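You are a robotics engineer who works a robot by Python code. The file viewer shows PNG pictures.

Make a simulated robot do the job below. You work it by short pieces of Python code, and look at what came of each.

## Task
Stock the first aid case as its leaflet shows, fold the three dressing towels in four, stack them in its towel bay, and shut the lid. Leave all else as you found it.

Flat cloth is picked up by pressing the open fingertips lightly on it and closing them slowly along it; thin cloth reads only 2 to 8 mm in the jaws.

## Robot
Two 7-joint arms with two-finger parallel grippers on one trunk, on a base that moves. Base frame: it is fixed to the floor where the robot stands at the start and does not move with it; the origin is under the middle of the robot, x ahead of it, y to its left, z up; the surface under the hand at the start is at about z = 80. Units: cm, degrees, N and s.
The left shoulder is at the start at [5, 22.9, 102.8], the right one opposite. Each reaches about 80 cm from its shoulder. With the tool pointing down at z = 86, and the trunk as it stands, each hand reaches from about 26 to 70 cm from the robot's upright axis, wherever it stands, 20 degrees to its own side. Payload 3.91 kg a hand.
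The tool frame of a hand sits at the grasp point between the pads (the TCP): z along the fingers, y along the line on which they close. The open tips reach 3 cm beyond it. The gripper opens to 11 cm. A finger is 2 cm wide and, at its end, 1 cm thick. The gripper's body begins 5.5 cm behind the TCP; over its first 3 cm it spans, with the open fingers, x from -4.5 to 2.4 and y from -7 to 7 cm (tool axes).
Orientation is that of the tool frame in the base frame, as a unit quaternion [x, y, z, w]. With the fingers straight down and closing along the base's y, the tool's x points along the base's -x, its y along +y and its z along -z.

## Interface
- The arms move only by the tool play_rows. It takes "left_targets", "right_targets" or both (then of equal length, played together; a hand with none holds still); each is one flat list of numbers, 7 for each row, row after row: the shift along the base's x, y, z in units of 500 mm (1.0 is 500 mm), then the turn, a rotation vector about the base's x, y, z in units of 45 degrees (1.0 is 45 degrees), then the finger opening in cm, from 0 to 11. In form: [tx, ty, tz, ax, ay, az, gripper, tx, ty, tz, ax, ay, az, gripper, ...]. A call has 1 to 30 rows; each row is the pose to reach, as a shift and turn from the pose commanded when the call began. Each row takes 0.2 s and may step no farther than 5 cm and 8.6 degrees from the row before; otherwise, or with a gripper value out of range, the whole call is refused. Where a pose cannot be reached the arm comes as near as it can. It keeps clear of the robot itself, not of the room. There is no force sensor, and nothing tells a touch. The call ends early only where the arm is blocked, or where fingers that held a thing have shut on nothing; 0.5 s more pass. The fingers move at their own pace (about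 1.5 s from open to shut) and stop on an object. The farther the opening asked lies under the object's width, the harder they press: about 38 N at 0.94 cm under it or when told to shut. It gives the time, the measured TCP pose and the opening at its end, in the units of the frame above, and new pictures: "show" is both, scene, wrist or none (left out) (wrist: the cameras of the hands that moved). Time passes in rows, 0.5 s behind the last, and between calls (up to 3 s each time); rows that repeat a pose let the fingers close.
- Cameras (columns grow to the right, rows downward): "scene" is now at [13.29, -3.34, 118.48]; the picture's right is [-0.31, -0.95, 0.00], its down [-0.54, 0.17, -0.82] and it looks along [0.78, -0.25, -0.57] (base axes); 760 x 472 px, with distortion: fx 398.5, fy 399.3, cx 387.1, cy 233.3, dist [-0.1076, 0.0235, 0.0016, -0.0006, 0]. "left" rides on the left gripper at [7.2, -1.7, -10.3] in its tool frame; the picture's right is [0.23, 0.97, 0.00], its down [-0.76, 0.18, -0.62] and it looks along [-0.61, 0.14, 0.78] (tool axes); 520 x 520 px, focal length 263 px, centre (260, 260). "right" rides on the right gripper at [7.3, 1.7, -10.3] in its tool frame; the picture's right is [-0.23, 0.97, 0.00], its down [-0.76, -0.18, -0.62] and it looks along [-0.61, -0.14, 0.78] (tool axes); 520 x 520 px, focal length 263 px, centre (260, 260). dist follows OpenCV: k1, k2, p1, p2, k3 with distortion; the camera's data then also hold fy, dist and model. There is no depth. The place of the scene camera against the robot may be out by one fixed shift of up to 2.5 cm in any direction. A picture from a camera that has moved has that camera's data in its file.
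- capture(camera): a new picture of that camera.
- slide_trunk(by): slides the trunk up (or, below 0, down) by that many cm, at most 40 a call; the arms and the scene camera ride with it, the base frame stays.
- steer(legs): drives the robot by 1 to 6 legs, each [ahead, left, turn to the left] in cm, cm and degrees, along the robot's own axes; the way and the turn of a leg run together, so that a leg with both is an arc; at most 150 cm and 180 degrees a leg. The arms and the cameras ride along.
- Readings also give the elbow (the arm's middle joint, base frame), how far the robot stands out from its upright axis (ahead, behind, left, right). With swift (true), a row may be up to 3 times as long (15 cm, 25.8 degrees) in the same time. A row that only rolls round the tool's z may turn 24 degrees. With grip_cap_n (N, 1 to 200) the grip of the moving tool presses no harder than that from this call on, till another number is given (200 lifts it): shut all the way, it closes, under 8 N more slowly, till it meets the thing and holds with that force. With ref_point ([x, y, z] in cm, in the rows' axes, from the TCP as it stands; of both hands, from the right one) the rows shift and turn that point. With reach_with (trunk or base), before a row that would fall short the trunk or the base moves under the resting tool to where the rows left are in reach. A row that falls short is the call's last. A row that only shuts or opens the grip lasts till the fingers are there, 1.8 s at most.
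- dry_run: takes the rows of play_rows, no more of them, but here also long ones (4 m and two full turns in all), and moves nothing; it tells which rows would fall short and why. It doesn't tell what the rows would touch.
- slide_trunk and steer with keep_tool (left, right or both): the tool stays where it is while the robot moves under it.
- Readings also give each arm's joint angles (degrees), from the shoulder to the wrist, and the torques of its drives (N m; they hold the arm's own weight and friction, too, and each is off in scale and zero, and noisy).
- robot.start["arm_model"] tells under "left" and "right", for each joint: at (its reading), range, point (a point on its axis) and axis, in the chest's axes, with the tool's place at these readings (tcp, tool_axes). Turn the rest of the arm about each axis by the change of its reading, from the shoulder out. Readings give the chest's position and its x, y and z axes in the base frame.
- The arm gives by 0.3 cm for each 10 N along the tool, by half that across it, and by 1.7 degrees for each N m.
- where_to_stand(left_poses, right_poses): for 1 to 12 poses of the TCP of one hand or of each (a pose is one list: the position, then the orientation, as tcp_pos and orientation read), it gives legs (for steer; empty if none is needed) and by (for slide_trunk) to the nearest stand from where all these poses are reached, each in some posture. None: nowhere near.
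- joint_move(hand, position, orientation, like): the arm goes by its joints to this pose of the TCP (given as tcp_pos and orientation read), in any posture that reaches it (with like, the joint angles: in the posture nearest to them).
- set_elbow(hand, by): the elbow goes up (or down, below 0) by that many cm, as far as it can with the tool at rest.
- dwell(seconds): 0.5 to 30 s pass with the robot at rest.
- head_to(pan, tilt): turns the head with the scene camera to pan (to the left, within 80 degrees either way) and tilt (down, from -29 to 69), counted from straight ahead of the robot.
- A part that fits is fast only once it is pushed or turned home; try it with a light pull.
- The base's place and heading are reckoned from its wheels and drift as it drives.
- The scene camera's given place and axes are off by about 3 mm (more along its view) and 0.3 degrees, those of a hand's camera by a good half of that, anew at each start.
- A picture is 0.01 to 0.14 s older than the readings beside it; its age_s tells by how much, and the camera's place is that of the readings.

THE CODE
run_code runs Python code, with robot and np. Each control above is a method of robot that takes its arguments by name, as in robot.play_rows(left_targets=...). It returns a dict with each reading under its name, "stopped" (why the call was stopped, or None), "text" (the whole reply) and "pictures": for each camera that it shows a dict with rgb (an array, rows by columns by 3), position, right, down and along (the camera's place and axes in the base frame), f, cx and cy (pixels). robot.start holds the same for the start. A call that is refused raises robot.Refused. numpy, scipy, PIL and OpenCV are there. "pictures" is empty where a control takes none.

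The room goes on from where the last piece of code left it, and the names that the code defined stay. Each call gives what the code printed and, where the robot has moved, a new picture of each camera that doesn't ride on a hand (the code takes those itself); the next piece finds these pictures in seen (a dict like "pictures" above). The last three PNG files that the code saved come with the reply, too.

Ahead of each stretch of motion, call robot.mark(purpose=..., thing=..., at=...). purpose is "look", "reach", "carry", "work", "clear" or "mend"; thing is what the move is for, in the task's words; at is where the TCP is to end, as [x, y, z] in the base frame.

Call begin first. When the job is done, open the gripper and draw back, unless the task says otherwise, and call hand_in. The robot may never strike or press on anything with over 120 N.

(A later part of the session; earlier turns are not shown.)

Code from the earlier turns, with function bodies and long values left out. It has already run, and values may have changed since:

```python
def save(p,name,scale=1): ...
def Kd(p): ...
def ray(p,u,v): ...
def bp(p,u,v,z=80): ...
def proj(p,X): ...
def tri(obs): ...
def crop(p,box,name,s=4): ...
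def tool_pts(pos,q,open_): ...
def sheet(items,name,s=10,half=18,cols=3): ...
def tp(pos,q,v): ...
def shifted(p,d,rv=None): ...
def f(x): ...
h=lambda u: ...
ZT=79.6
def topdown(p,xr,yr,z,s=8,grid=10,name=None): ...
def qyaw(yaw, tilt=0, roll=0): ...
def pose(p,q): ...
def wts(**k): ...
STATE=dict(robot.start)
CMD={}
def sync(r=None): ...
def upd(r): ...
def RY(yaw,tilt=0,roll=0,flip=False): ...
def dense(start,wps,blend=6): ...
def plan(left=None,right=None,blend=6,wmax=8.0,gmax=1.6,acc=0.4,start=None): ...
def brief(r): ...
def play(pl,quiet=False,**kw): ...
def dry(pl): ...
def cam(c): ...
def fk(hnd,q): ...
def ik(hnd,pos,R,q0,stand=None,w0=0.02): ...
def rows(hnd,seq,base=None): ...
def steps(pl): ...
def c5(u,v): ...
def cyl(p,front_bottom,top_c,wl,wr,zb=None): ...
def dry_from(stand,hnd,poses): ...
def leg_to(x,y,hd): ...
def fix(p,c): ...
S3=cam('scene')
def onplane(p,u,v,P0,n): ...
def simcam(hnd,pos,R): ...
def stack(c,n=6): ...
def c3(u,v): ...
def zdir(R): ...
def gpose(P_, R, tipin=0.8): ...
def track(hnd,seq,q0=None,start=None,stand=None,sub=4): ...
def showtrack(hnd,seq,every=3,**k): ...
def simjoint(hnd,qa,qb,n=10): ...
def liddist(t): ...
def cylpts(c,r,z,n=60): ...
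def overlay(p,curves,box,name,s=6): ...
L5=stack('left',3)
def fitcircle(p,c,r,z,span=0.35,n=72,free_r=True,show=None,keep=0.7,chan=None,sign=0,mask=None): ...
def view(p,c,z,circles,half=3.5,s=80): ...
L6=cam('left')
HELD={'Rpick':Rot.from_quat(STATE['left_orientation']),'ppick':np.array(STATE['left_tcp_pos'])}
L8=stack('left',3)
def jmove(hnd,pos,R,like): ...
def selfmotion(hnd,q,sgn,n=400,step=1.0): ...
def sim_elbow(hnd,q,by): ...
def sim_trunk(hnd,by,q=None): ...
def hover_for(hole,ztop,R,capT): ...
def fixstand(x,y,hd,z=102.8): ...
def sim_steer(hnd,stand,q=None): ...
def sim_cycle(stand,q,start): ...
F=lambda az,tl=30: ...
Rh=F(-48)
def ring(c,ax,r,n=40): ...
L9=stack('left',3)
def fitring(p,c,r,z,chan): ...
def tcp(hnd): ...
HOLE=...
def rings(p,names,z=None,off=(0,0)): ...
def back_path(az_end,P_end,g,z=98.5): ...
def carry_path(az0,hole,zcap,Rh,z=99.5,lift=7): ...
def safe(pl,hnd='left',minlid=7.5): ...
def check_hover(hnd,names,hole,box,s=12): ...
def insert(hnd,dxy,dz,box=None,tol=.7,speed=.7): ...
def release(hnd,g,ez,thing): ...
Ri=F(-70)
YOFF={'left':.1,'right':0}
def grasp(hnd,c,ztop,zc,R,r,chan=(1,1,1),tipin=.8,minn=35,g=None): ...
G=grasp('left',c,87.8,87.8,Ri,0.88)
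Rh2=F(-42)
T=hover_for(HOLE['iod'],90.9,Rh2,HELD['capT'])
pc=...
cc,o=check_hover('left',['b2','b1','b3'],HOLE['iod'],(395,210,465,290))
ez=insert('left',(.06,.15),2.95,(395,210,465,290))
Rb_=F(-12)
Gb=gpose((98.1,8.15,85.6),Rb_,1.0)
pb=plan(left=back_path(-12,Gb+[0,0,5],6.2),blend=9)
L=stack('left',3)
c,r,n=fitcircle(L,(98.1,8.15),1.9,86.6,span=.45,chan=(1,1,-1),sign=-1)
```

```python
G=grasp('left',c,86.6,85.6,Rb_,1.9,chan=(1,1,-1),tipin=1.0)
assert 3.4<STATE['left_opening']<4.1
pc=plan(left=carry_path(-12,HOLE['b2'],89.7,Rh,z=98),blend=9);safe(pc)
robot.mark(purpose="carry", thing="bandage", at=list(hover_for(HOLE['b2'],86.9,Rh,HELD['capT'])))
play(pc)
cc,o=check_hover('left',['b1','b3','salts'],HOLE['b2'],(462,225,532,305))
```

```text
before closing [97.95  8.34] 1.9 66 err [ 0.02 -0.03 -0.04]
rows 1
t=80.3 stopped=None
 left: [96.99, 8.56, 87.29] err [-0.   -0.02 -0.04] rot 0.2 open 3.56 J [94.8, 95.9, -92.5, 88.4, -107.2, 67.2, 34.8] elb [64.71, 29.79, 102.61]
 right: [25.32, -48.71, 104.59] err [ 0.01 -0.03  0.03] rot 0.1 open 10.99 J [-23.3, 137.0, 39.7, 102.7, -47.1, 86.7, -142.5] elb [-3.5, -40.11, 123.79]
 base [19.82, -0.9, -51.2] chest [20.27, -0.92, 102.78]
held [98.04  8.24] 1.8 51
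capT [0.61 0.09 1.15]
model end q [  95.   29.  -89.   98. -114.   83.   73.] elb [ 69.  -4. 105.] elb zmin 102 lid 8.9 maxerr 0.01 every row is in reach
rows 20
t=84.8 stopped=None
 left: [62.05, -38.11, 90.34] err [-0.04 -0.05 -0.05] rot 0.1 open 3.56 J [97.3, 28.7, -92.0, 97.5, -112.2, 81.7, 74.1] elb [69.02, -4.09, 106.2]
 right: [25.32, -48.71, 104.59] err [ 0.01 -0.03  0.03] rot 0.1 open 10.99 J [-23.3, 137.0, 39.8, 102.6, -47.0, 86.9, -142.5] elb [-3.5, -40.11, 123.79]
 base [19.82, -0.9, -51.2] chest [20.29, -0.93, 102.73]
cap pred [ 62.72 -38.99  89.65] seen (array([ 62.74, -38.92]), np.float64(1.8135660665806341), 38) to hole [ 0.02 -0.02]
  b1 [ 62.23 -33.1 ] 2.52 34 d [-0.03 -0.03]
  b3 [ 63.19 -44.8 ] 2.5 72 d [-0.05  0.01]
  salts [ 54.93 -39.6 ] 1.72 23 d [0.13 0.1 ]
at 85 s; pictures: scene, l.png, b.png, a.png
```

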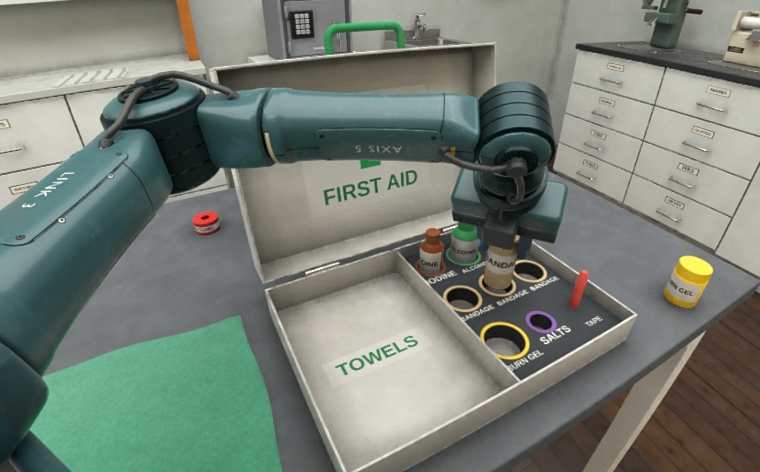

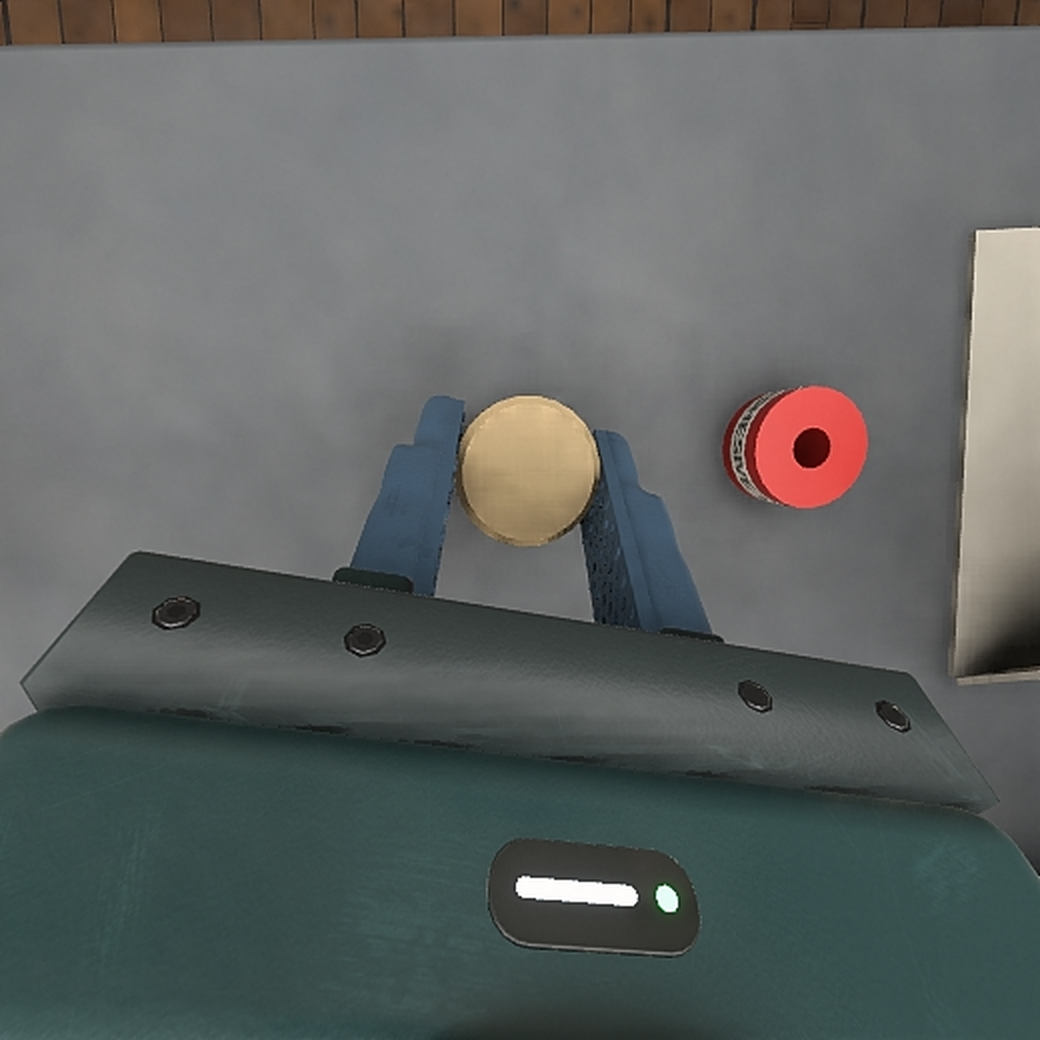

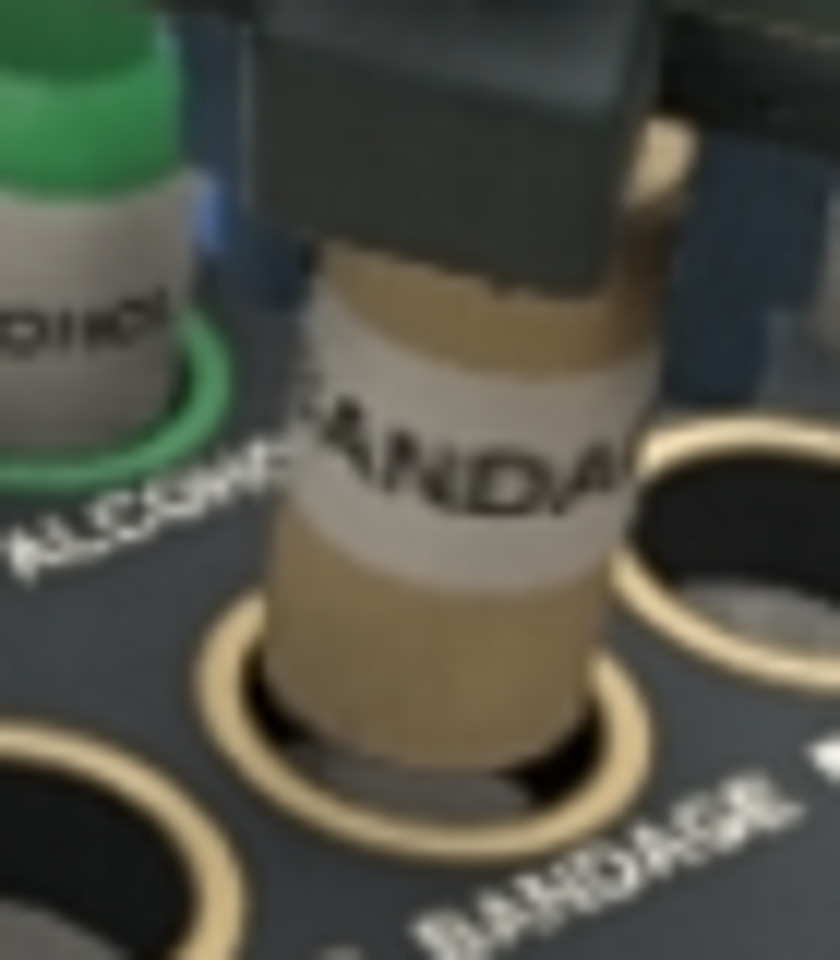

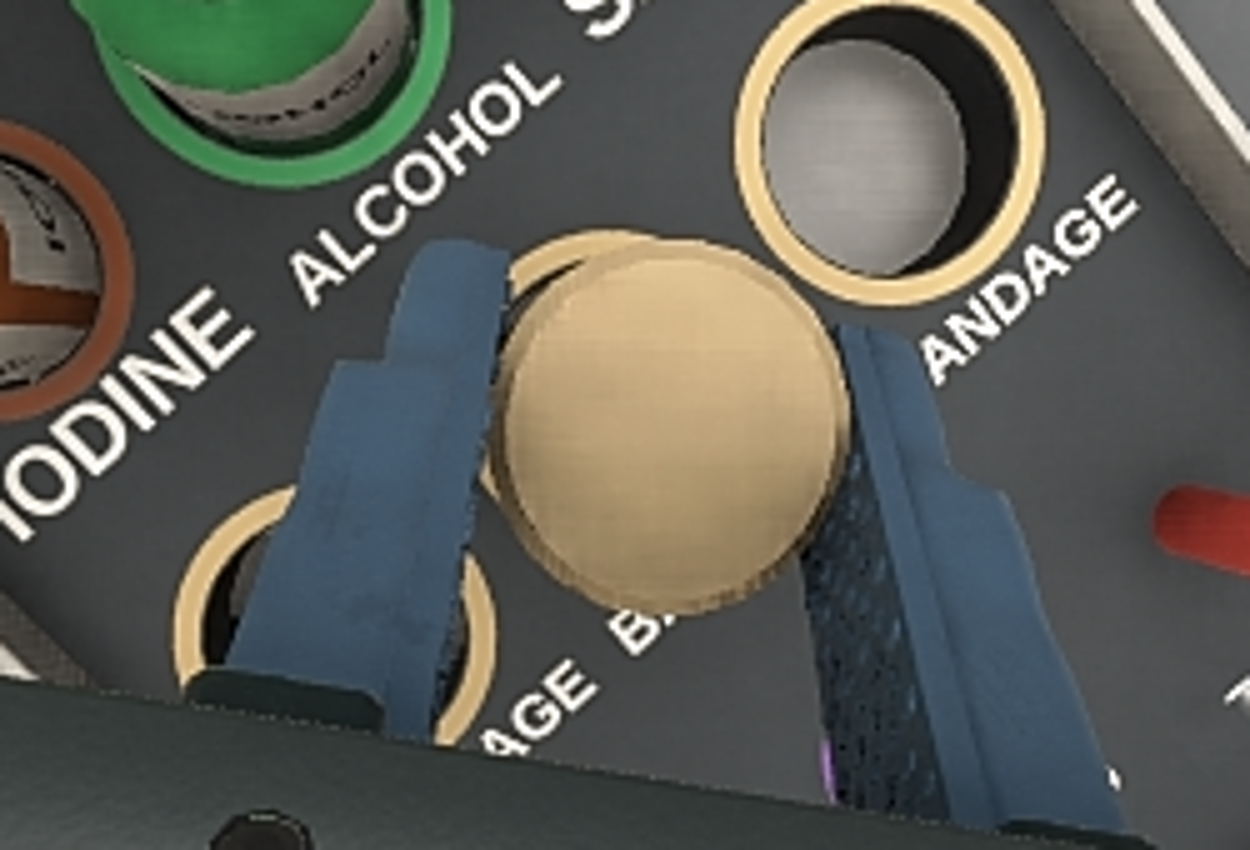

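```python
ez=insert('left',(.04,-.05),2.95,(462,225,532,305))
release('left',5.0,ez,'bandage')
Rb_=F(18);Gb=gpose((95.2,32.6,85.6),Rb_,1.0)
c=CMD['left']
pb=plan(left=[(c[0]+[-.5,.5,6],c[1],5,3.5,4),((62,-22,97),F(-48),6.2),((67,-6,97.5),F(-38),6.2),((80,14,96),F(-8),6.2),(Gb+[0,0,5],Rb_,6.2)],blend=9);safe(pb)
robot.mark(purpose="reach", thing="bandage", at=list(Gb))
play(pb)
L=stack('left',3);save(L,'l.png',2)
c,r,n=fitcircle(L,(95.2,32.6),1.9,86.6,span=.7,chan=(1,1,-1),sign=-1);print(c,r,n)
view(L,c,86.6,[(c,r)]).save('a.png')
```

```text
rows 6
t=86.2 stopped=None
 left: [62.13, -38.16, 87.65] err [ 0.   -0.05  0.21] rot 0.1 open 3.56 J [94.6, 28.8, -93.5, 97.8, -115.2, 79.6, 75.3] elb [69.12, -4.2, 104.9]
 right: [25.3, -48.69, 104.61] err [-0.01 -0.01  0.05] rot 0.1 open 10.99 J [-23.3, 137.0, 39.8, 102.6, -47.0, 86.8, -142.5] elb [-3.5, -40.11, 123.79]
 base [19.82, -0.9, -51.2] chest [20.27, -0.91, 102.74]
torques [11.68, -0.4, 5.74, 0.32, 0.02, -0.26, 0.08]
open 4.97
model end q [ 107.  114.  -86.   82. -117.   83.   33.] elb [ 57.  36. 100.] elb zmin 98 lid 8.9 maxerr 0.01 every row is in reach
rows 21
t=91.6 stopped=None
 left: [94.24, 32.23, 92.29] err [-0.01 -0.06 -0.04] rot 0.5 open 6.21 J [106.9, 114.4, -86.1, 82.0, -116.5, 83.2, 33.2] elb [57.29, 35.91, 99.89]
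 right: [25.31, -48.71, 104.58] err [ 0.   -0.03  0.02] rot 0.1 open 10.99 J [-23.4, 136.9, 39.7, 102.9, -47.2, 86.6, -142.4] elb [-3.6, -40.21, 123.89]
 base [19.82, -0.9, -51.2] chest [20.27, -0.93, 102.93]
[95.22 32.03] 1.910873043250928 63
at 92 s; pictures: scene, b.png, l.png, a.png
```

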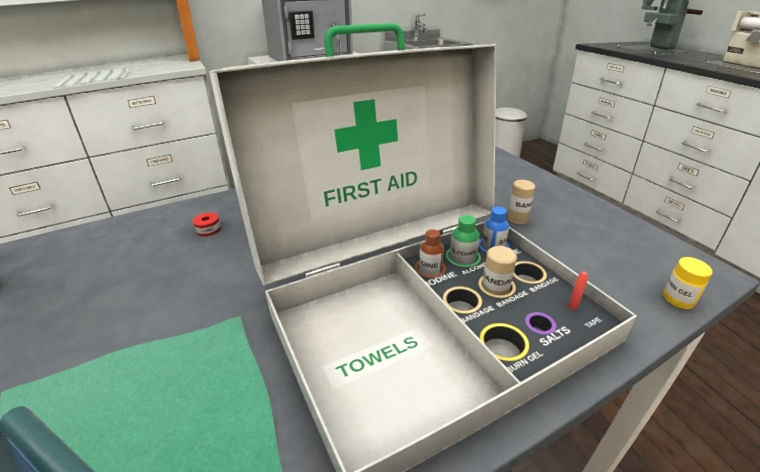

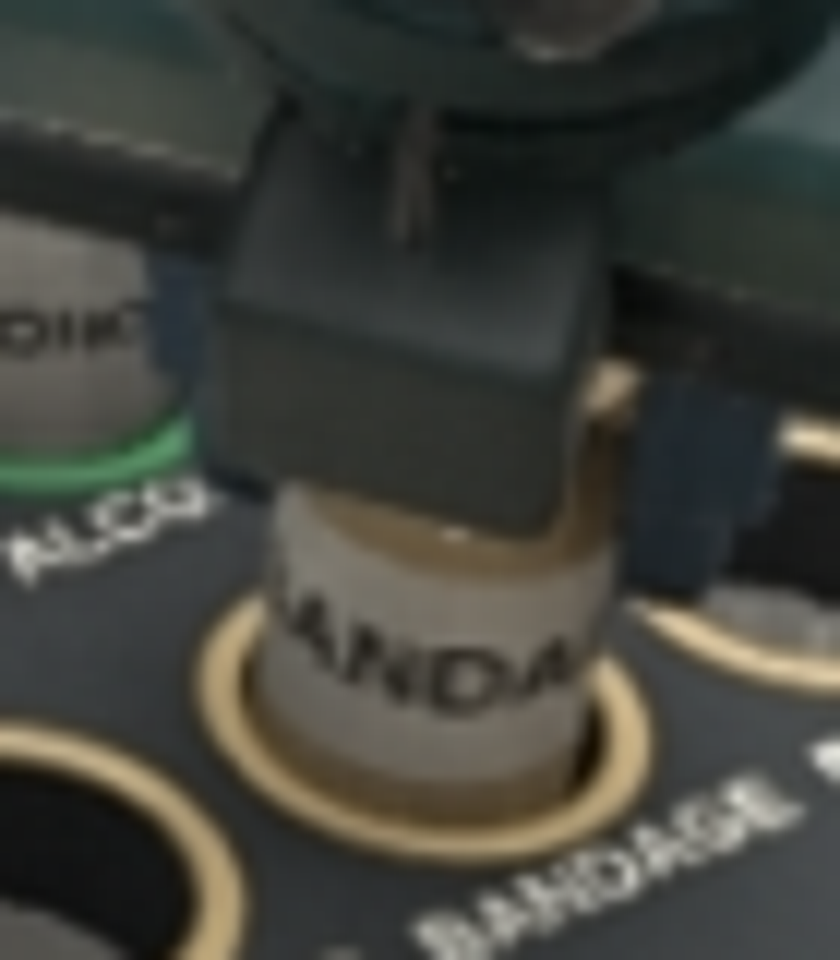

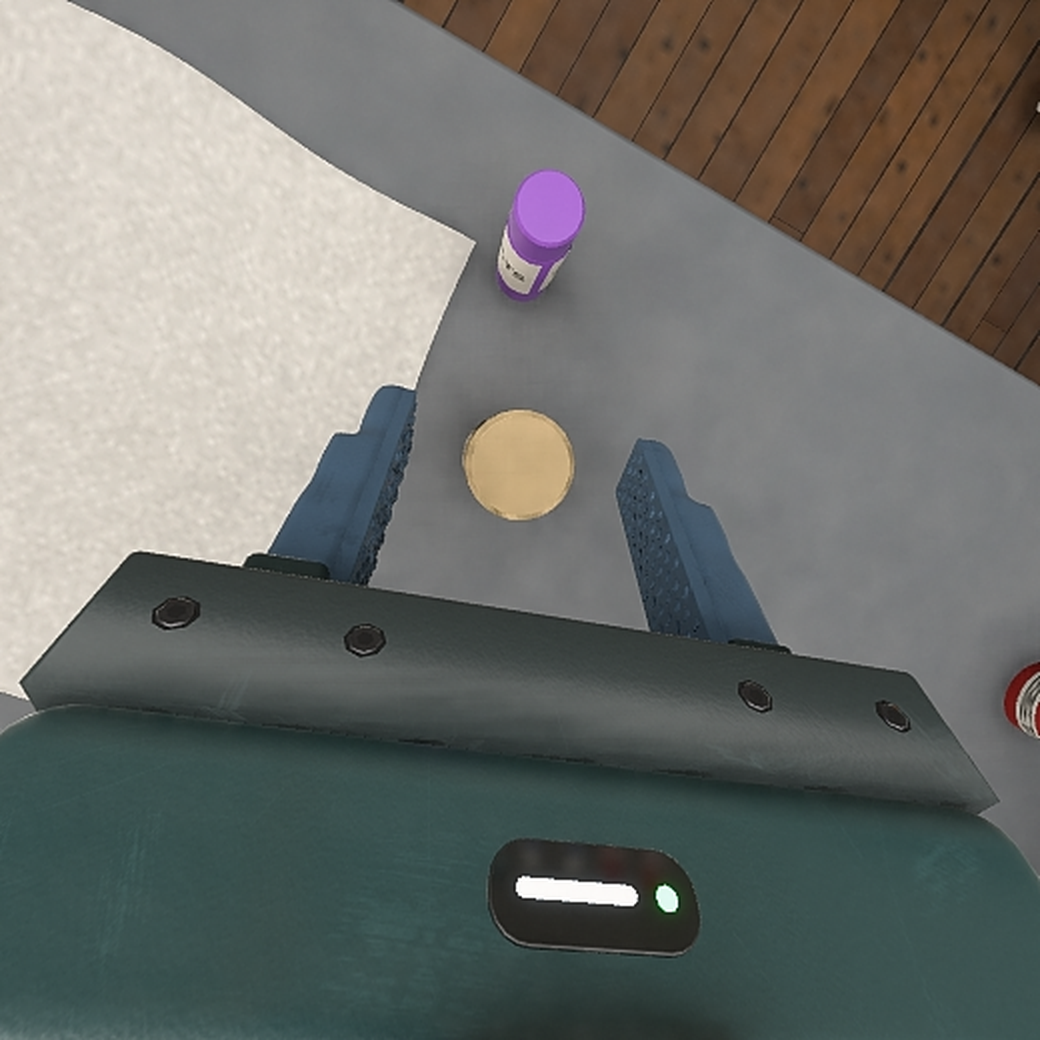

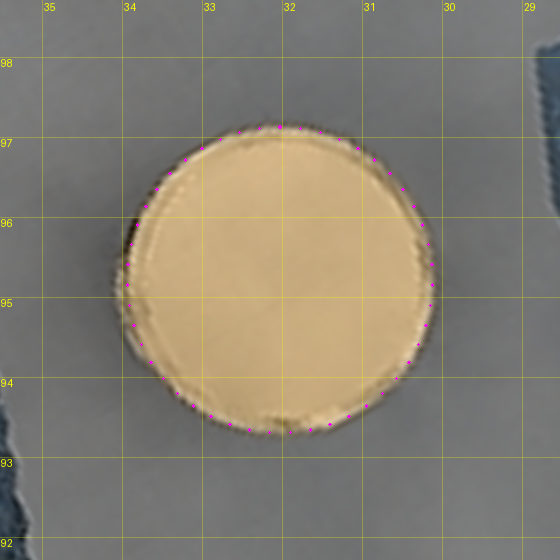

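```python
Lsalts=L
G=grasp('left',c,86.6,85.6,Rb_,1.9,chan=(1,1,-1),tipin=1.0)
assert 3.4<STATE['left_opening']<4.1
Lsalts2=stack('left',3);print('salts',tri([(Lsalts,h(551),h(207)),(Lsalts2,*proj(Lsalts2,bp(Lsalts,h(551),h(207),87.1))[0])]))
p,R=tcp('left');v=R.inv().apply(np.array([*c,86.6])-p);v[1]=.06;print(v);HELD['capT']=v
c0=CMD['left'];T=hover_for(HOLE['b1'],89.7,Rh,v)
pc=plan(left=[(c0[0]+[-1,-.5,6],c0[1],0,3.5,4),((80,14,96.5),F(-8),0),((67,-6,98),F(-38),0),((62,-20,97.5),F(-48),0),(T+[-.5,.5,4],Rh,0,None,4),(T,Rh,0,1.8)],blend=9);safe(pc)
robot.mark(purpose="carry", thing="bandage", at=list(T-[0,0,2.8]))
play(pc)
cc,o=check_hover('left',['b1','b3','salts','gel'],HOLE['b1'],(427,240,497,320))
```

```text
before closing [95.24 32.05] 1.9 52 err [ 0.02 -0.03 -0.02]
rows 1
t=94.5 stopped=None
 left: [94.29, 31.71, 87.28] err [ 0.04 -0.05 -0.05] rot 0.3 open 3.56 J [106.8, 116.2, -94.7, 83.7, -116.2, 75.4, 37.0] elb [56.6, 36.31, 99.1]
 right: [25.32, -48.71, 104.59] err [ 0.01 -0.03  0.03] rot 0.1 open 10.99 J [-23.3, 137.0, 39.8, 102.6, -47.0, 86.9, -142.5] elb [-3.49, -40.1, 123.69]
 base [19.82, -0.9, -51.2] chest [20.29, -0.94, 102.71]
held [95.36 31.91] 1.82 54
capT [0.6  0.13 1.13]
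salts (array([102.75,  35.2 ,  87.11]), [0.0, 0.0])
[0.51 0.06 1.08]
model end q [  98.   38.  -91.  111. -112.   84.   78.] elb [ 71.   1. 106.] elb zmin 99 lid 9.9 maxerr 0.01 every row is in reach
rows 21
t=99.1 stopped=None
 left: [61.63, -32.34, 90.28] err [-0.02 -0.05 -0.1 ] rot 0.3 open 3.56 J [97.3, 37.6, -91.1, 111.3, -112.7, 84.6, 78.3] elb [70.81, 0.39, 105.97]
 right: [25.32, -48.72, 104.59] err [ 0.01 -0.04  0.03] rot 0.1 open 10.99 J [-23.3, 137.0, 39.8, 102.7, -47.1, 86.8, -142.5] elb [-3.6, -40.11, 123.8]
 base [19.82, -0.9, -51.2] chest [20.29, -0.94, 102.76]
cap pred [ 62.25 -33.11  89.6 ] seen (array([ 62.31, -33.13]), np.float64(1.9017092427267397), 38) to hole [-0.05  0.06]
  b1 [ 61.34 -33.61] 3.0 49 d [-0.92 -0.55]
  b3 [ 63.18 -44.76] 2.49 54 d [-0.07  0.05]
  salts [ 54.65 -39.62] 1.8 71 d [-0.15  0.08]
  gel [ 54.4  -33.85] 2.64 23 d [ 0.1  -0.05]
at 99 s; pictures: scene, l.png, b.png, a.png
```

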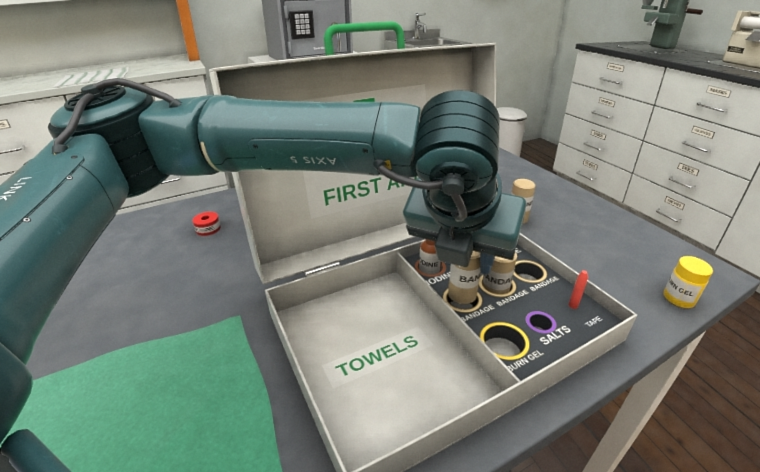

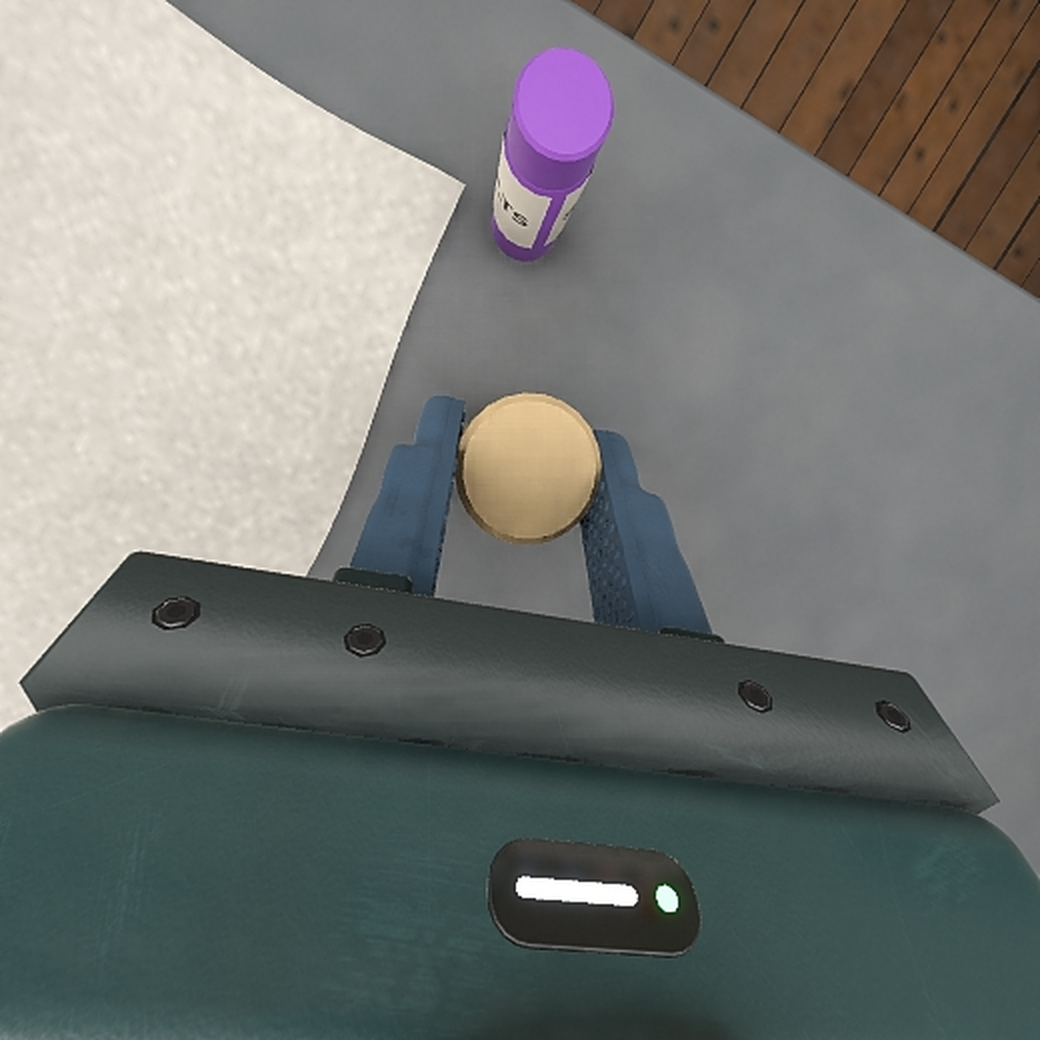

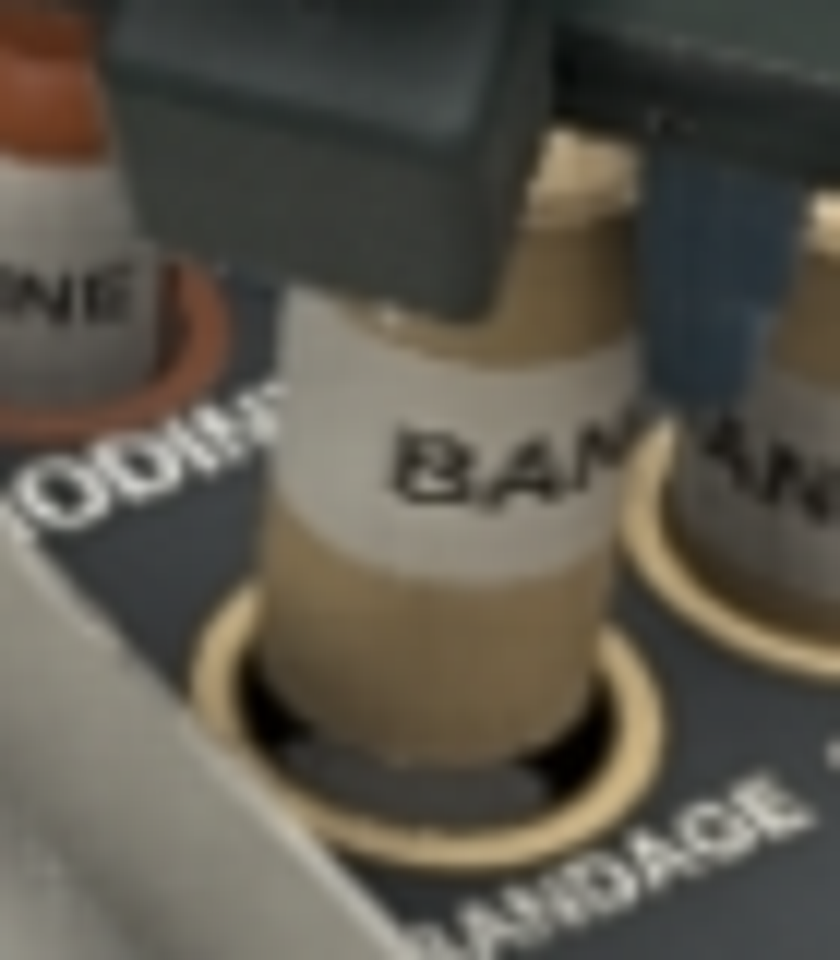

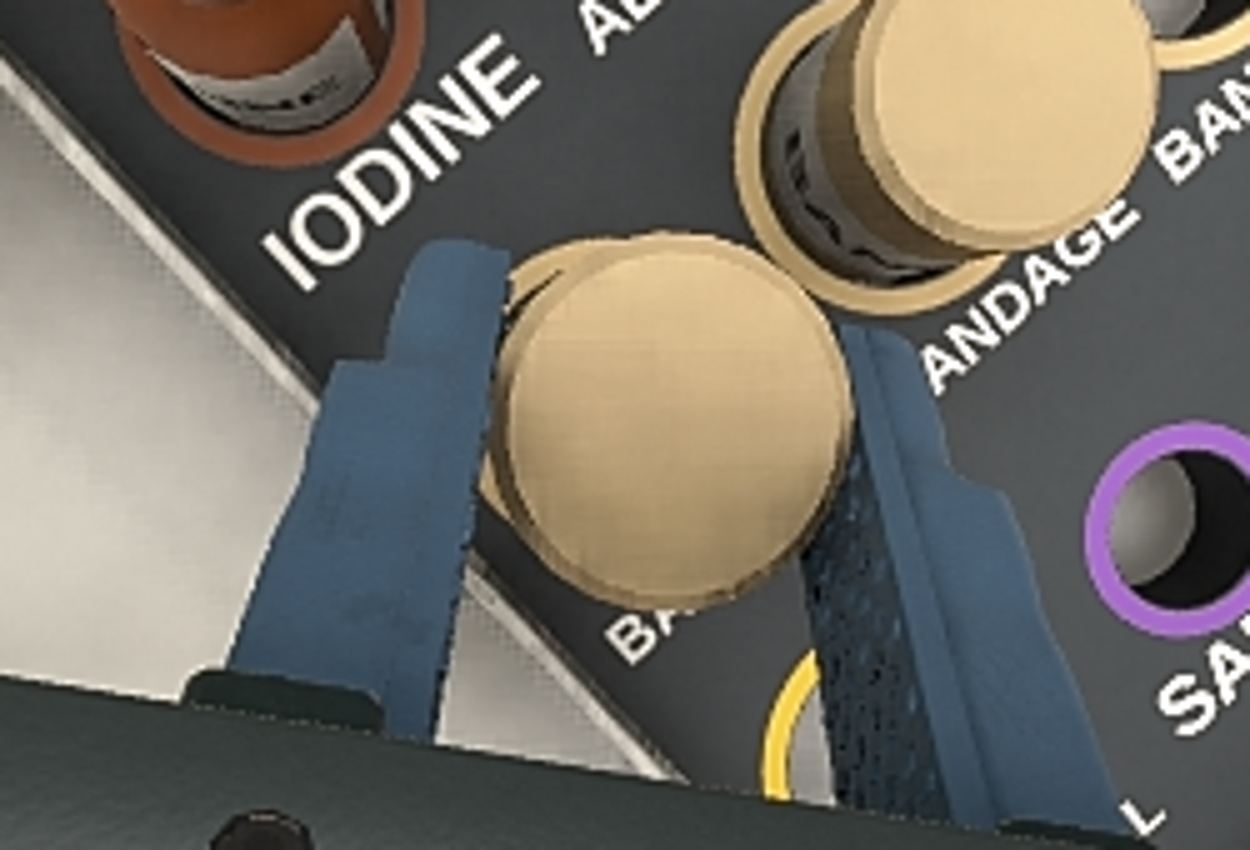

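```python
HOLE['salts']=o['salts'][0]+[.05,-.04];HOLE['gel']=HOLE['salts']+(HOLE['b2']-HOLE['b3'])
ez=insert('left',(-.09,.1),2.95,(427,240,497,320))
release('left',4.8,ez,'bandage')
X,e=tri([(Lsalts,h(551),h(205)),(Lsalts2,h(563),h(100))]);print(X,e)
for zz in(86.6,87,87.4): print(zz,fitcircle(Lsalts,bp(Lsalts,h(551),h(205),zz),1.1,zz,chan=(1,1,1),sign=-1),fitcircle(Lsalts2,bp(Lsalts2,h(563),h(100),zz),1.1,zz,chan=(1,1,1),sign=-1))
Rs_=F(18);Gs=gpose((X[0],X[1],X[2]-.9),Rs_,1.0)
c=CMD['left']
pb=plan(left=[(c[0]+[-.5,.5,6],c[1],4.8,3.5,4),((62,-19,97),F(-48),4.8),((67,-6,97.5),F(-38),4.8),((82,14,96),F(-8),4.8),(Gs+[0,0,5],Rs_,4.8)],blend=9);safe(pb)
robot.mark(purpose="reach", thing="salts", at=list(Gs))
play(pb)
L=stack('left',3);save(L,'l.png',2)
c,r,n=fitcircle(L,X,1.1,X[2],span=.45,chan=(1,1,1),sign=-1);print(c,r,n)
view(L,c,X[2],[(c,r)]).save('a.png')
```

```text
rows 6
t=100.6 stopped=None
 left: [61.57, -32.26, 87.59] err [ 0.01 -0.07  0.16] rot 0.3 open 3.56 J [94.3, 37.8, -92.7, 112.0, -116.4, 82.7, 79.9] elb [70.91, 0.4, 104.6]
 right: [25.3, -48.69, 104.61] err [-0.01 -0.01  0.05] rot 0.1 open 10.99 J [-23.3, 137.0, 39.8, 102.7, -47.1, 86.8, -142.5] elb [-3.6, -40.11, 123.8]
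 base [19.82, -0.9, -51.2] chest [20.27, -0.91, 102.76]
torques [10.52, -0.62, 5.53, 0.2, -0.09, -0.34, 0.1]
open 4.76
[102.97  35.29  86.68] [0.04, 0.04]
86.6 (array([102.94,  35.26]), np.float64(1.0723797968994315), 63) (array([102.9 ,  35.27]), np.float64(1.1389050547407336), 63)
87 (array([102.77,  35.24]), np.float64(1.0484555506528541), 63) (array([102.66,  35.23]), np.float64(1.1027923687945518), 63)
87.4 (array([102.6 ,  35.22]), np.float64(1.0251697424960358), 63) (array([102.43,  35.19]), np.float64(1.0691328257437314), 63)
model end q [ 105.   99.  -85.   51. -115.   76.   20.] elb [ 64.  31. 102.] elb zmin 99 lid 9.8 maxerr 0.01 every row is in reach
rows 21
t=105.9 stopped=None
 left: [102.05, 34.92, 92.43] err [ 0.03 -0.06 -0.08] rot 0.4 open 4.76 J [103.0, 98.7, -83.8, 50.9, -114.0, 75.3, 19.7] elb [63.72, 30.9, 102.39]
 right: [25.32, -48.72, 104.59] err [ 0.01 -0.04  0.03] rot 0.1 open 10.99 J [-22.7, 137.5, 38.7, 102.8, -46.5, 86.1, -142.9] elb [-3.5, -39.92, 124.1]
 base [19.82, -0.9, -51.2] chest [20.27, -0.93, 102.84]
[102.88  35.32] 1.0793441353732631 58
at 106 s; pictures: scene, b.png, l.png, a.png
```

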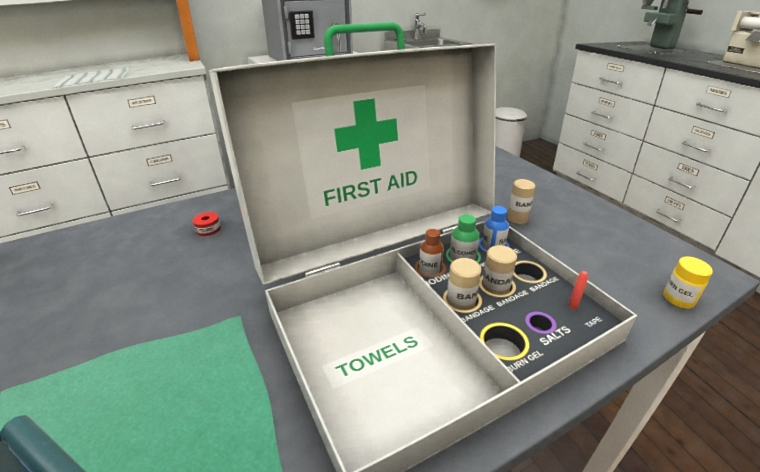

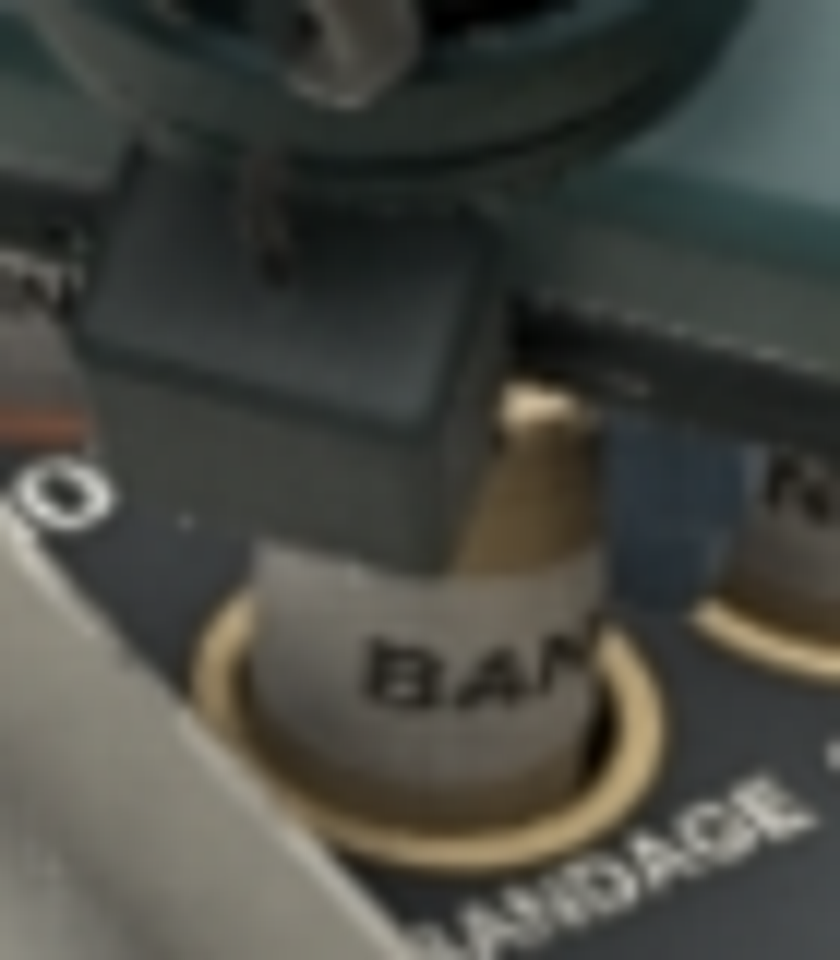

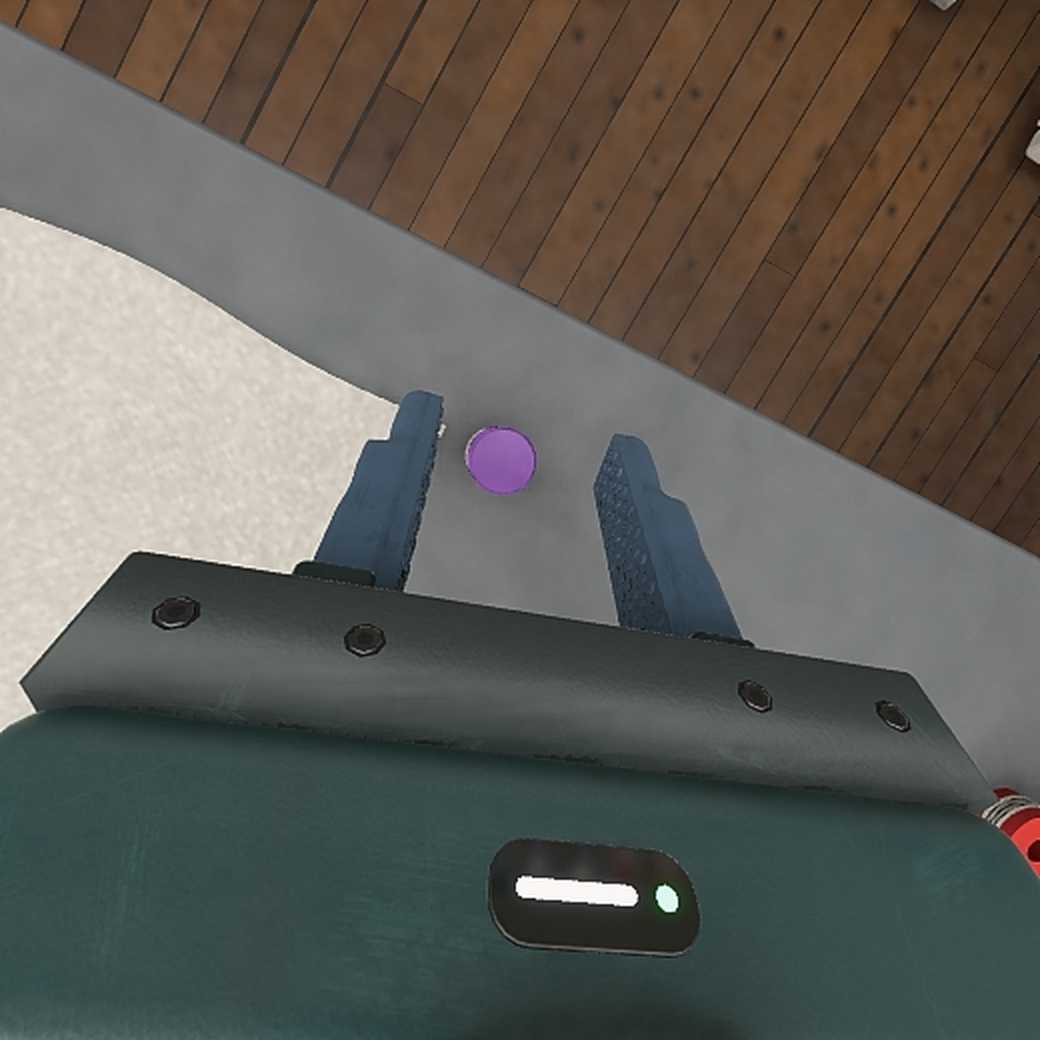

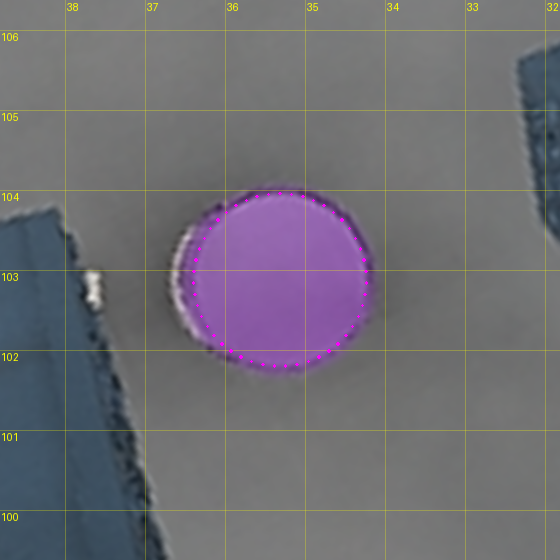

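```python
csalts=c
print('band R',fitcircle(L9,bp(L9,h(636),h(-5),86.6),1.9,86.6,chan=(1,1,-1),sign=-1),bp(L9,h(592),h(100),ZT))
print('band R head',cyl(S3,(519,223),(523,184),(508.5,214),(530,217)),'gel',cyl(S3,(681,307),(696,266),(664.5,292),(700,299)))
print('tape1',tri([(L5,h(800),h(246)),(L6,h(877),h(208)),(L8,h(684),h(87))]))
print('table edge',bp(L9,h(835),h(640),ZT),bp(L9,h(985),h(491),ZT),bp(S3,h(1519),h(567),ZT),bp(S3,h(800),h(943),ZT))
def sim_seq(hnd,stand,q,cur,legs):
    for n,w in legs:
        p_=plan(**{hnd:w},start={hnd:cur});t=track(hnd,p_[hnd],q0=q,stand=stand);q=t[-1][0];cur=list(p_[hnd][-1])
        Q=np.array([a[0] for a in t]);print(f"  {n:7s} end q",q.round(),'maxerr',round(max(a[2] for a in t),2),'J1',Q[:,0].min().round(),Q[:,0].max().round(),'J4',Q[:,3].min().round(),Q[:,3].max().round(),'J6',np.abs(Q[:,5]).max().round(),'elb',t[-1][1][3].round(),'zmin',round(min(a[1][3][2] for a in t)),'lid',liddist(t).min())
    return q,cur
for stand in[(24,-22,0,102.8),(24,-23,-4,102.8)]:
    print(stand)
    q,e,pts=ik('right',(72,-62,99),F(15),[112,70,85,100,95,85,10],stand);print(q.round(),e,pts[3])
    sim_seq('right',stand,q,[np.array([72,-62,99.]),F(15),6],[
     ('band',[((79,-57.5,92.3),F(15),6),((79,-57.5,87.3),F(15),6)]),
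     ('b3',[((78,-58,95),F(15),6),((66,-52,96),F(40),6),((62.6,-45.6,93),F(50),6),((62.6,-45.6,87.6),F(50),6)]),
     ('gel',[((62,-46,94),F(50),6),((52,-66,93),F(85),6),((52,-66,87),F(85),6)]),
     ('gelH',[((52,-66,97),F(85),6),((54,-35,98),F(95),6),((54.2,-34.8,87.6),F(95),6)]),
     ('tape2',[((54.2,-35,95),F(95),6),((62,-56,96),F(92,42),6),((82.6,-56,87),F(88,55),6),((82.6,-47.9,82.4),F(88,55),6)]),
     ('peg',[((82.6,-55,84),F(88,55),6),((70,-58,94),F(88,55),6),((55,-48,92),F(88,55),6),((55,-48,86),F(88,55),6)])])
```

```text
band R (array([ 78.6 , -55.76]), np.float64(1.899680135335654), 29) [ 78.59 -55.86  79.6 ]
band R head (array([ 79.05, -57.37]), np.float64(3.9056168486036933), np.float64(6.9739515784999355)) gel (array([ 50.45, -65.43]), np.float64(4.53712172525682), np.float64(5.778015180786355))
tape1 (array([98.32, -3.14, 81.54]), [0.04, 0.01, 0.04])
table edge [ 45.76 -51.33  79.6 ] [ 47.74 -63.97  79.6 ] [ 47.4  -80.95  79.6 ] [ 46.34 -17.18  79.6 ]
(24, -22, 0, 102.8)
[169.  19. 146. 130. 133.  23. 171.] 12.487084308283817 [ 36.13 -56.26 130.82]
  band    end q [170.  44. 146. 127. 119.  21. 171.] maxerr 16.48 J1 169.0 170.0 J4 127.0 130.0 J6 24.0 elb [ 34. -67. 124.] zmin 124 lid 31.9
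  b3      end q [142.  -3. 146. 144. 109.  63. 171.] maxerr 16.19 J1 142.0 170.0 J4 128.0 144.0 J6 63.0 elb [ 49. -45. 126.] zmin 125 lid 31.1
  gel     end q [101.   0.  96. 111.  74. 109. 164.] maxerr 10.31 J1 101.0 156.0 J4 111.0 144.0 J6 115.0 elb [ 60. -47. 108.] zmin 108 lid 20.2
  gelH    end q [139. -21. 145. 141.  79.  81. 171.] maxerr 9.52 J1 103.0 156.0 J4 110.0 144.0 J6 115.0 elb [ 49. -35. 124.] zmin 109 lid 20.6
  tape2   end q [103.  -9. 129.  87. 105. 101. 171.] maxerr 15.14 J1 103.0 153.0 J4 82.0 144.0 J6 113.0 elb [ 59. -41. 109.] zmin 109 lid 14.4
  peg     end q [111. -16. 122. 124.  78. 112. 171.] maxerr 14.22 J1 103.0 124.0 J4 85.0 125.0 J6 115.0 elb [ 58. -38. 113.] zmin 109 lid 15.0
(24, -23, -4, 102.8)
[169.  20. 146. 133. 127.  31. 171.] 15.029559928014478 [ 33.7  -58.11 130.78]
  band    end q [135.   1. 146. 127. 136.  59. 171.] maxerr 19.29 J1 135.0 170.0 J4 127.0 133.0 J6 59.0 elb [ 50. -49. 124.] zmin 124 lid 29.7
  b3      end q [136. -13. 146. 144. 112.  74. 171.] maxerr 18.43 J1 135.0 155.0 J4 125.0 144.0 J6 74.0 elb [ 50. -42. 124.] zmin 123 lid 28.3
  gel     end q [104.  -6. 101. 111.  74. 106. 168.] maxerr 11.63 J1 104.0 152.0 J4 111.0 144.0 J6 111.0 elb [ 58. -47. 110.] zmin 110 lid 22.4
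  gelH    end q [138. -21. 146. 138.  78.  84. 172.] maxerr 10.94 J1 106.0 156.0 J4 110.0 141.0 J6 115.0 elb [ 49. -38. 124.] zmin 111 lid 22.9
  tape2   end q [104. -14. 132.  86. 107.  98. 172.] maxerr 17.13 J1 104.0 150.0 J4 81.0 140.0 J6 115.0 elb [ 58. -42. 109.] zmin 109 lid 15.3
  peg     end q [111. -20. 124. 123.  80. 114. 172.] maxerr 15.78 J1 104.0 126.0 J4 84.0 124.0 J6 114.0 elb [ 56. -39. 112.] zmin 109 lid 16.0
at 106 s; pictures: none, as the robot has not moved
```

```python
for stand in[(23.5,-22,0,102.8),(23.5,-23,-4,102.8)]:
    print(stand)
    q,e,pts=ik('right',(72,-62,99),F(15),[112,70,-85,100,-95,85,10],stand);print(q.round(),e,pts[3])
    sim_seq('right',stand,q,[np.array([72,-62,99.]),F(15),6],[
     ('band',[((78,-56.5,92.3),F(15),6),((78,-56.5,87.3),F(15),6)]),
     ('b3',[((77,-57,95),F(15),6),((66,-52,96),F(40),6),((62.6,-45.6,93),F(50),6),((62.6,-45.6,87.6),F(50),6)]),
     ('gel',[((62,-46,94),F(50),6),((51,-66,93),F(85),6),((51,-66,87),F(85),6)]),
     ('gelH',[((51,-66,97),F(85),6),((54,-35,98),F(95),6),((54.2,-34.8,87.6),F(95),6)]),
     ('tape2',[((54.2,-35,95),F(95),6),((62,-56,96),F(92,42),6),((82.6,-56,87),F(88,55),6),((82.6,-47.9,82.4),F(88,55),6)]),
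     ('peg',[((82.6,-55,84),F(88,55),6),((70,-58,94),F(88,55),6),((55,-48,92),F(88,55),6),((55,-48,86),F(88,55),6)])])
    q,e,pts=ik('left',(58,5,98),F(-10),[110,80,-85,130,-100,90,40],stand);print(q.round(),e,pts[3])
    sim_seq('left',stand,q,[np.array([58,5,98.]),F(-10),6],[
     ('saltsH',[((57,-22,98),F(-40),6),((54,-38.8,94),F(-55),6),((54,-38.8,87.7),F(-55),6)]),
     ('away',[((54,-38,95),F(-55),6),((58,-15,98),F(-35),6),((68,3,97),F(-15),6)]),
     ('tape1',[((85,3,94),F(-15,35),6),((97,-2.7,88),F(-15,40),6),((97,-2.7,82.5),F(-15,40),6)]),
     ('peg',[((96,-2,90),F(-15,40),6),((68,3,97),F(-20,40),6),((57,-20,98),F(-45,40),6),((54,-44,96),F(-65,40),6),((54,-44,88),F(-65,40),6)])])
```

```text
(23.5, -22, 0, 102.8)
[107.  78. -87. 102. -87.  79.  10.] 5.739329517677861e-06 [ 36.44 -74.82 105.42]
  band    end q [ 95.  68. -94.  99. -97.  61.  19.] maxerr 0.02 J1 95.0 106.0 J4 99.0 102.0 J6 77.0 elb [ 42. -73. 104.] zmin 104 lid 15.7
  b3      end q [ 96.  79. -93. 131. -88.  61.   1.] maxerr 0.01 J1 96.0 104.0 J4 99.0 131.0 J6 73.0 elb [ 36. -75. 103.] zmin 103 lid 16.2
  gel     end q [100. 109. -96. 112. -62.  90. -81.] maxerr 0.01 J1 98.0 103.0 J4 112.0 131.0 J6 97.0 elb [ 20. -75. 101.] zmin 101 lid 23.8
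  gelH    end q [ 95.  65. -92. 136. -74.  63. -27.] maxerr 0.02 J1 95.0 106.0 J4 111.0 136.0 J6 102.0 elb [ 44. -72. 104.] zmin 101 lid 23.6
  tape2   end q [ 79.  42. -88.  47. -37.  79. -93.] maxerr 0.01 J1 79.0 102.0 J4 39.0 136.0 J6 89.0 elb [ 52. -64.  98.] zmin 98 lid 16.3
  peg     end q [ 81.  95. -94. 123. -41.  59. -81.] maxerr 0.02 J1 79.0 88.0 J4 40.0 124.0 J6 88.0 elb [ 28. -76. 103.] zmin 98 lid 18.1
[112.  82. -82. 141. -87.  87.  50.] 7.101932533090402e-06 [ 34.09  31.34 105.4 ]
  saltsH  end q [ 102.   -4.  -95.  111. -109.   66.   67.] maxerr 0.02 J1 102.0 112.0 J4 111.0 143.0 J6 86.0 elb [ 59.  -3. 109.] zmin 106 lid 19.1
  away    end q [107.  68. -87. 123. -94.  79.  42.] maxerr 0.02 J1 104.0 111.0 J4 111.0 135.0 J6 80.0 elb [ 41.  29. 107.] zmin 107 lid 19.6
  tape1   end q [  85.   24.  -91.   50. -102.   45.   15.] maxerr 0.02 J1 85.0 106.0 J4 50.0 120.0 J6 78.0 elb [ 57.  12. 100.] zmin 100 lid 10.4
  peg     end q [  98.   -7.  -96.  107. -119.   57.   61.] maxerr 0.01 J1 87.0 108.0 J4 52.0 139.0 J6 70.0 elb [ 59.  -5. 107.] zmin 101 lid 10.4
(23.5, -23, -4, 102.8)
[106.  71. -86. 100. -87.  78.  11.] 4.409071367004882e-06 [ 36.44 -75.55 106.23]
  band    end q [ 94.  60. -93.  96. -98.  61.  19.] maxerr 0.02 J1 94.0 104.0 J4 96.0 100.0 J6 76.0 elb [ 42. -73. 104.] zmin 104 lid 15.7
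  b3      end q [ 94.  71. -91. 128. -89.  61.   3.] maxerr 0.01 J1 94.0 102.0 J4 96.0 128.0 J6 72.0 elb [ 37. -76. 104.] zmin 104 lid 16.2
  gel     end q [ 95. 102. -93. 112. -61.  87. -79.] maxerr 0.01 J1 95.0 100.0 J4 112.0 128.0 J6 93.0 elb [ 20. -77. 102.] zmin 102 lid 23.8
  gelH    end q [ 93.  56. -91. 133. -75.  63. -26.] maxerr 0.02 J1 93.0 104.0 J4 111.0 133.0 J6 99.0 elb [ 44. -72. 104.] zmin 102 lid 23.6
  tape2   end q [ 78.  33. -84.  41. -41.  81. -93.] maxerr 0.01 J1 78.0 100.0 J4 31.0 132.0 J6 91.0 elb [ 52. -63.  97.] zmin 97 lid 16.1
  peg     end q [ 76.  87. -88. 122. -42.  57. -78.] maxerr 0.02 J1 76.0 85.0 J4 32.0 123.0 J6 90.0 elb [ 28. -77. 102.] zmin 98 lid 17.9
[122.  91. -89. 143. -86.  89.  47.] 0.08320062048860012 [ 33.65  30.34 103.72]
  saltsH  end q [ 108.    1. -100.  116. -107.   61.   73.] maxerr 0.52 J1 108.0 123.0 J4 116.0 144.0 J6 88.0 elb [ 59.  -4. 112.] zmin 105 lid 18.6
  away    end q [117.  76. -97. 126. -93.  78.  40.] maxerr 0.01 J1 110.0 120.0 J4 116.0 139.0 J6 78.0 elb [ 41.  28. 107.] zmin 107 lid 19.2
  tape1   end q [  89.   33. -101.   57.  -97.   41.   20.] maxerr 0.02 J1 89.0 116.0 J4 57.0 123.0 J6 76.0 elb [ 58.  13. 102.] zmin 102 lid 10.4
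  peg     end q [ 105.   -3. -100.  112. -119.   53.   69.] maxerr 0.01 J1 91.0 118.0 J4 59.0 143.0 J6 68.0 elb [ 60.  -6. 110.] zmin 103 lid 10.4
at 106 s; pictures: none, as the robot has not moved
```

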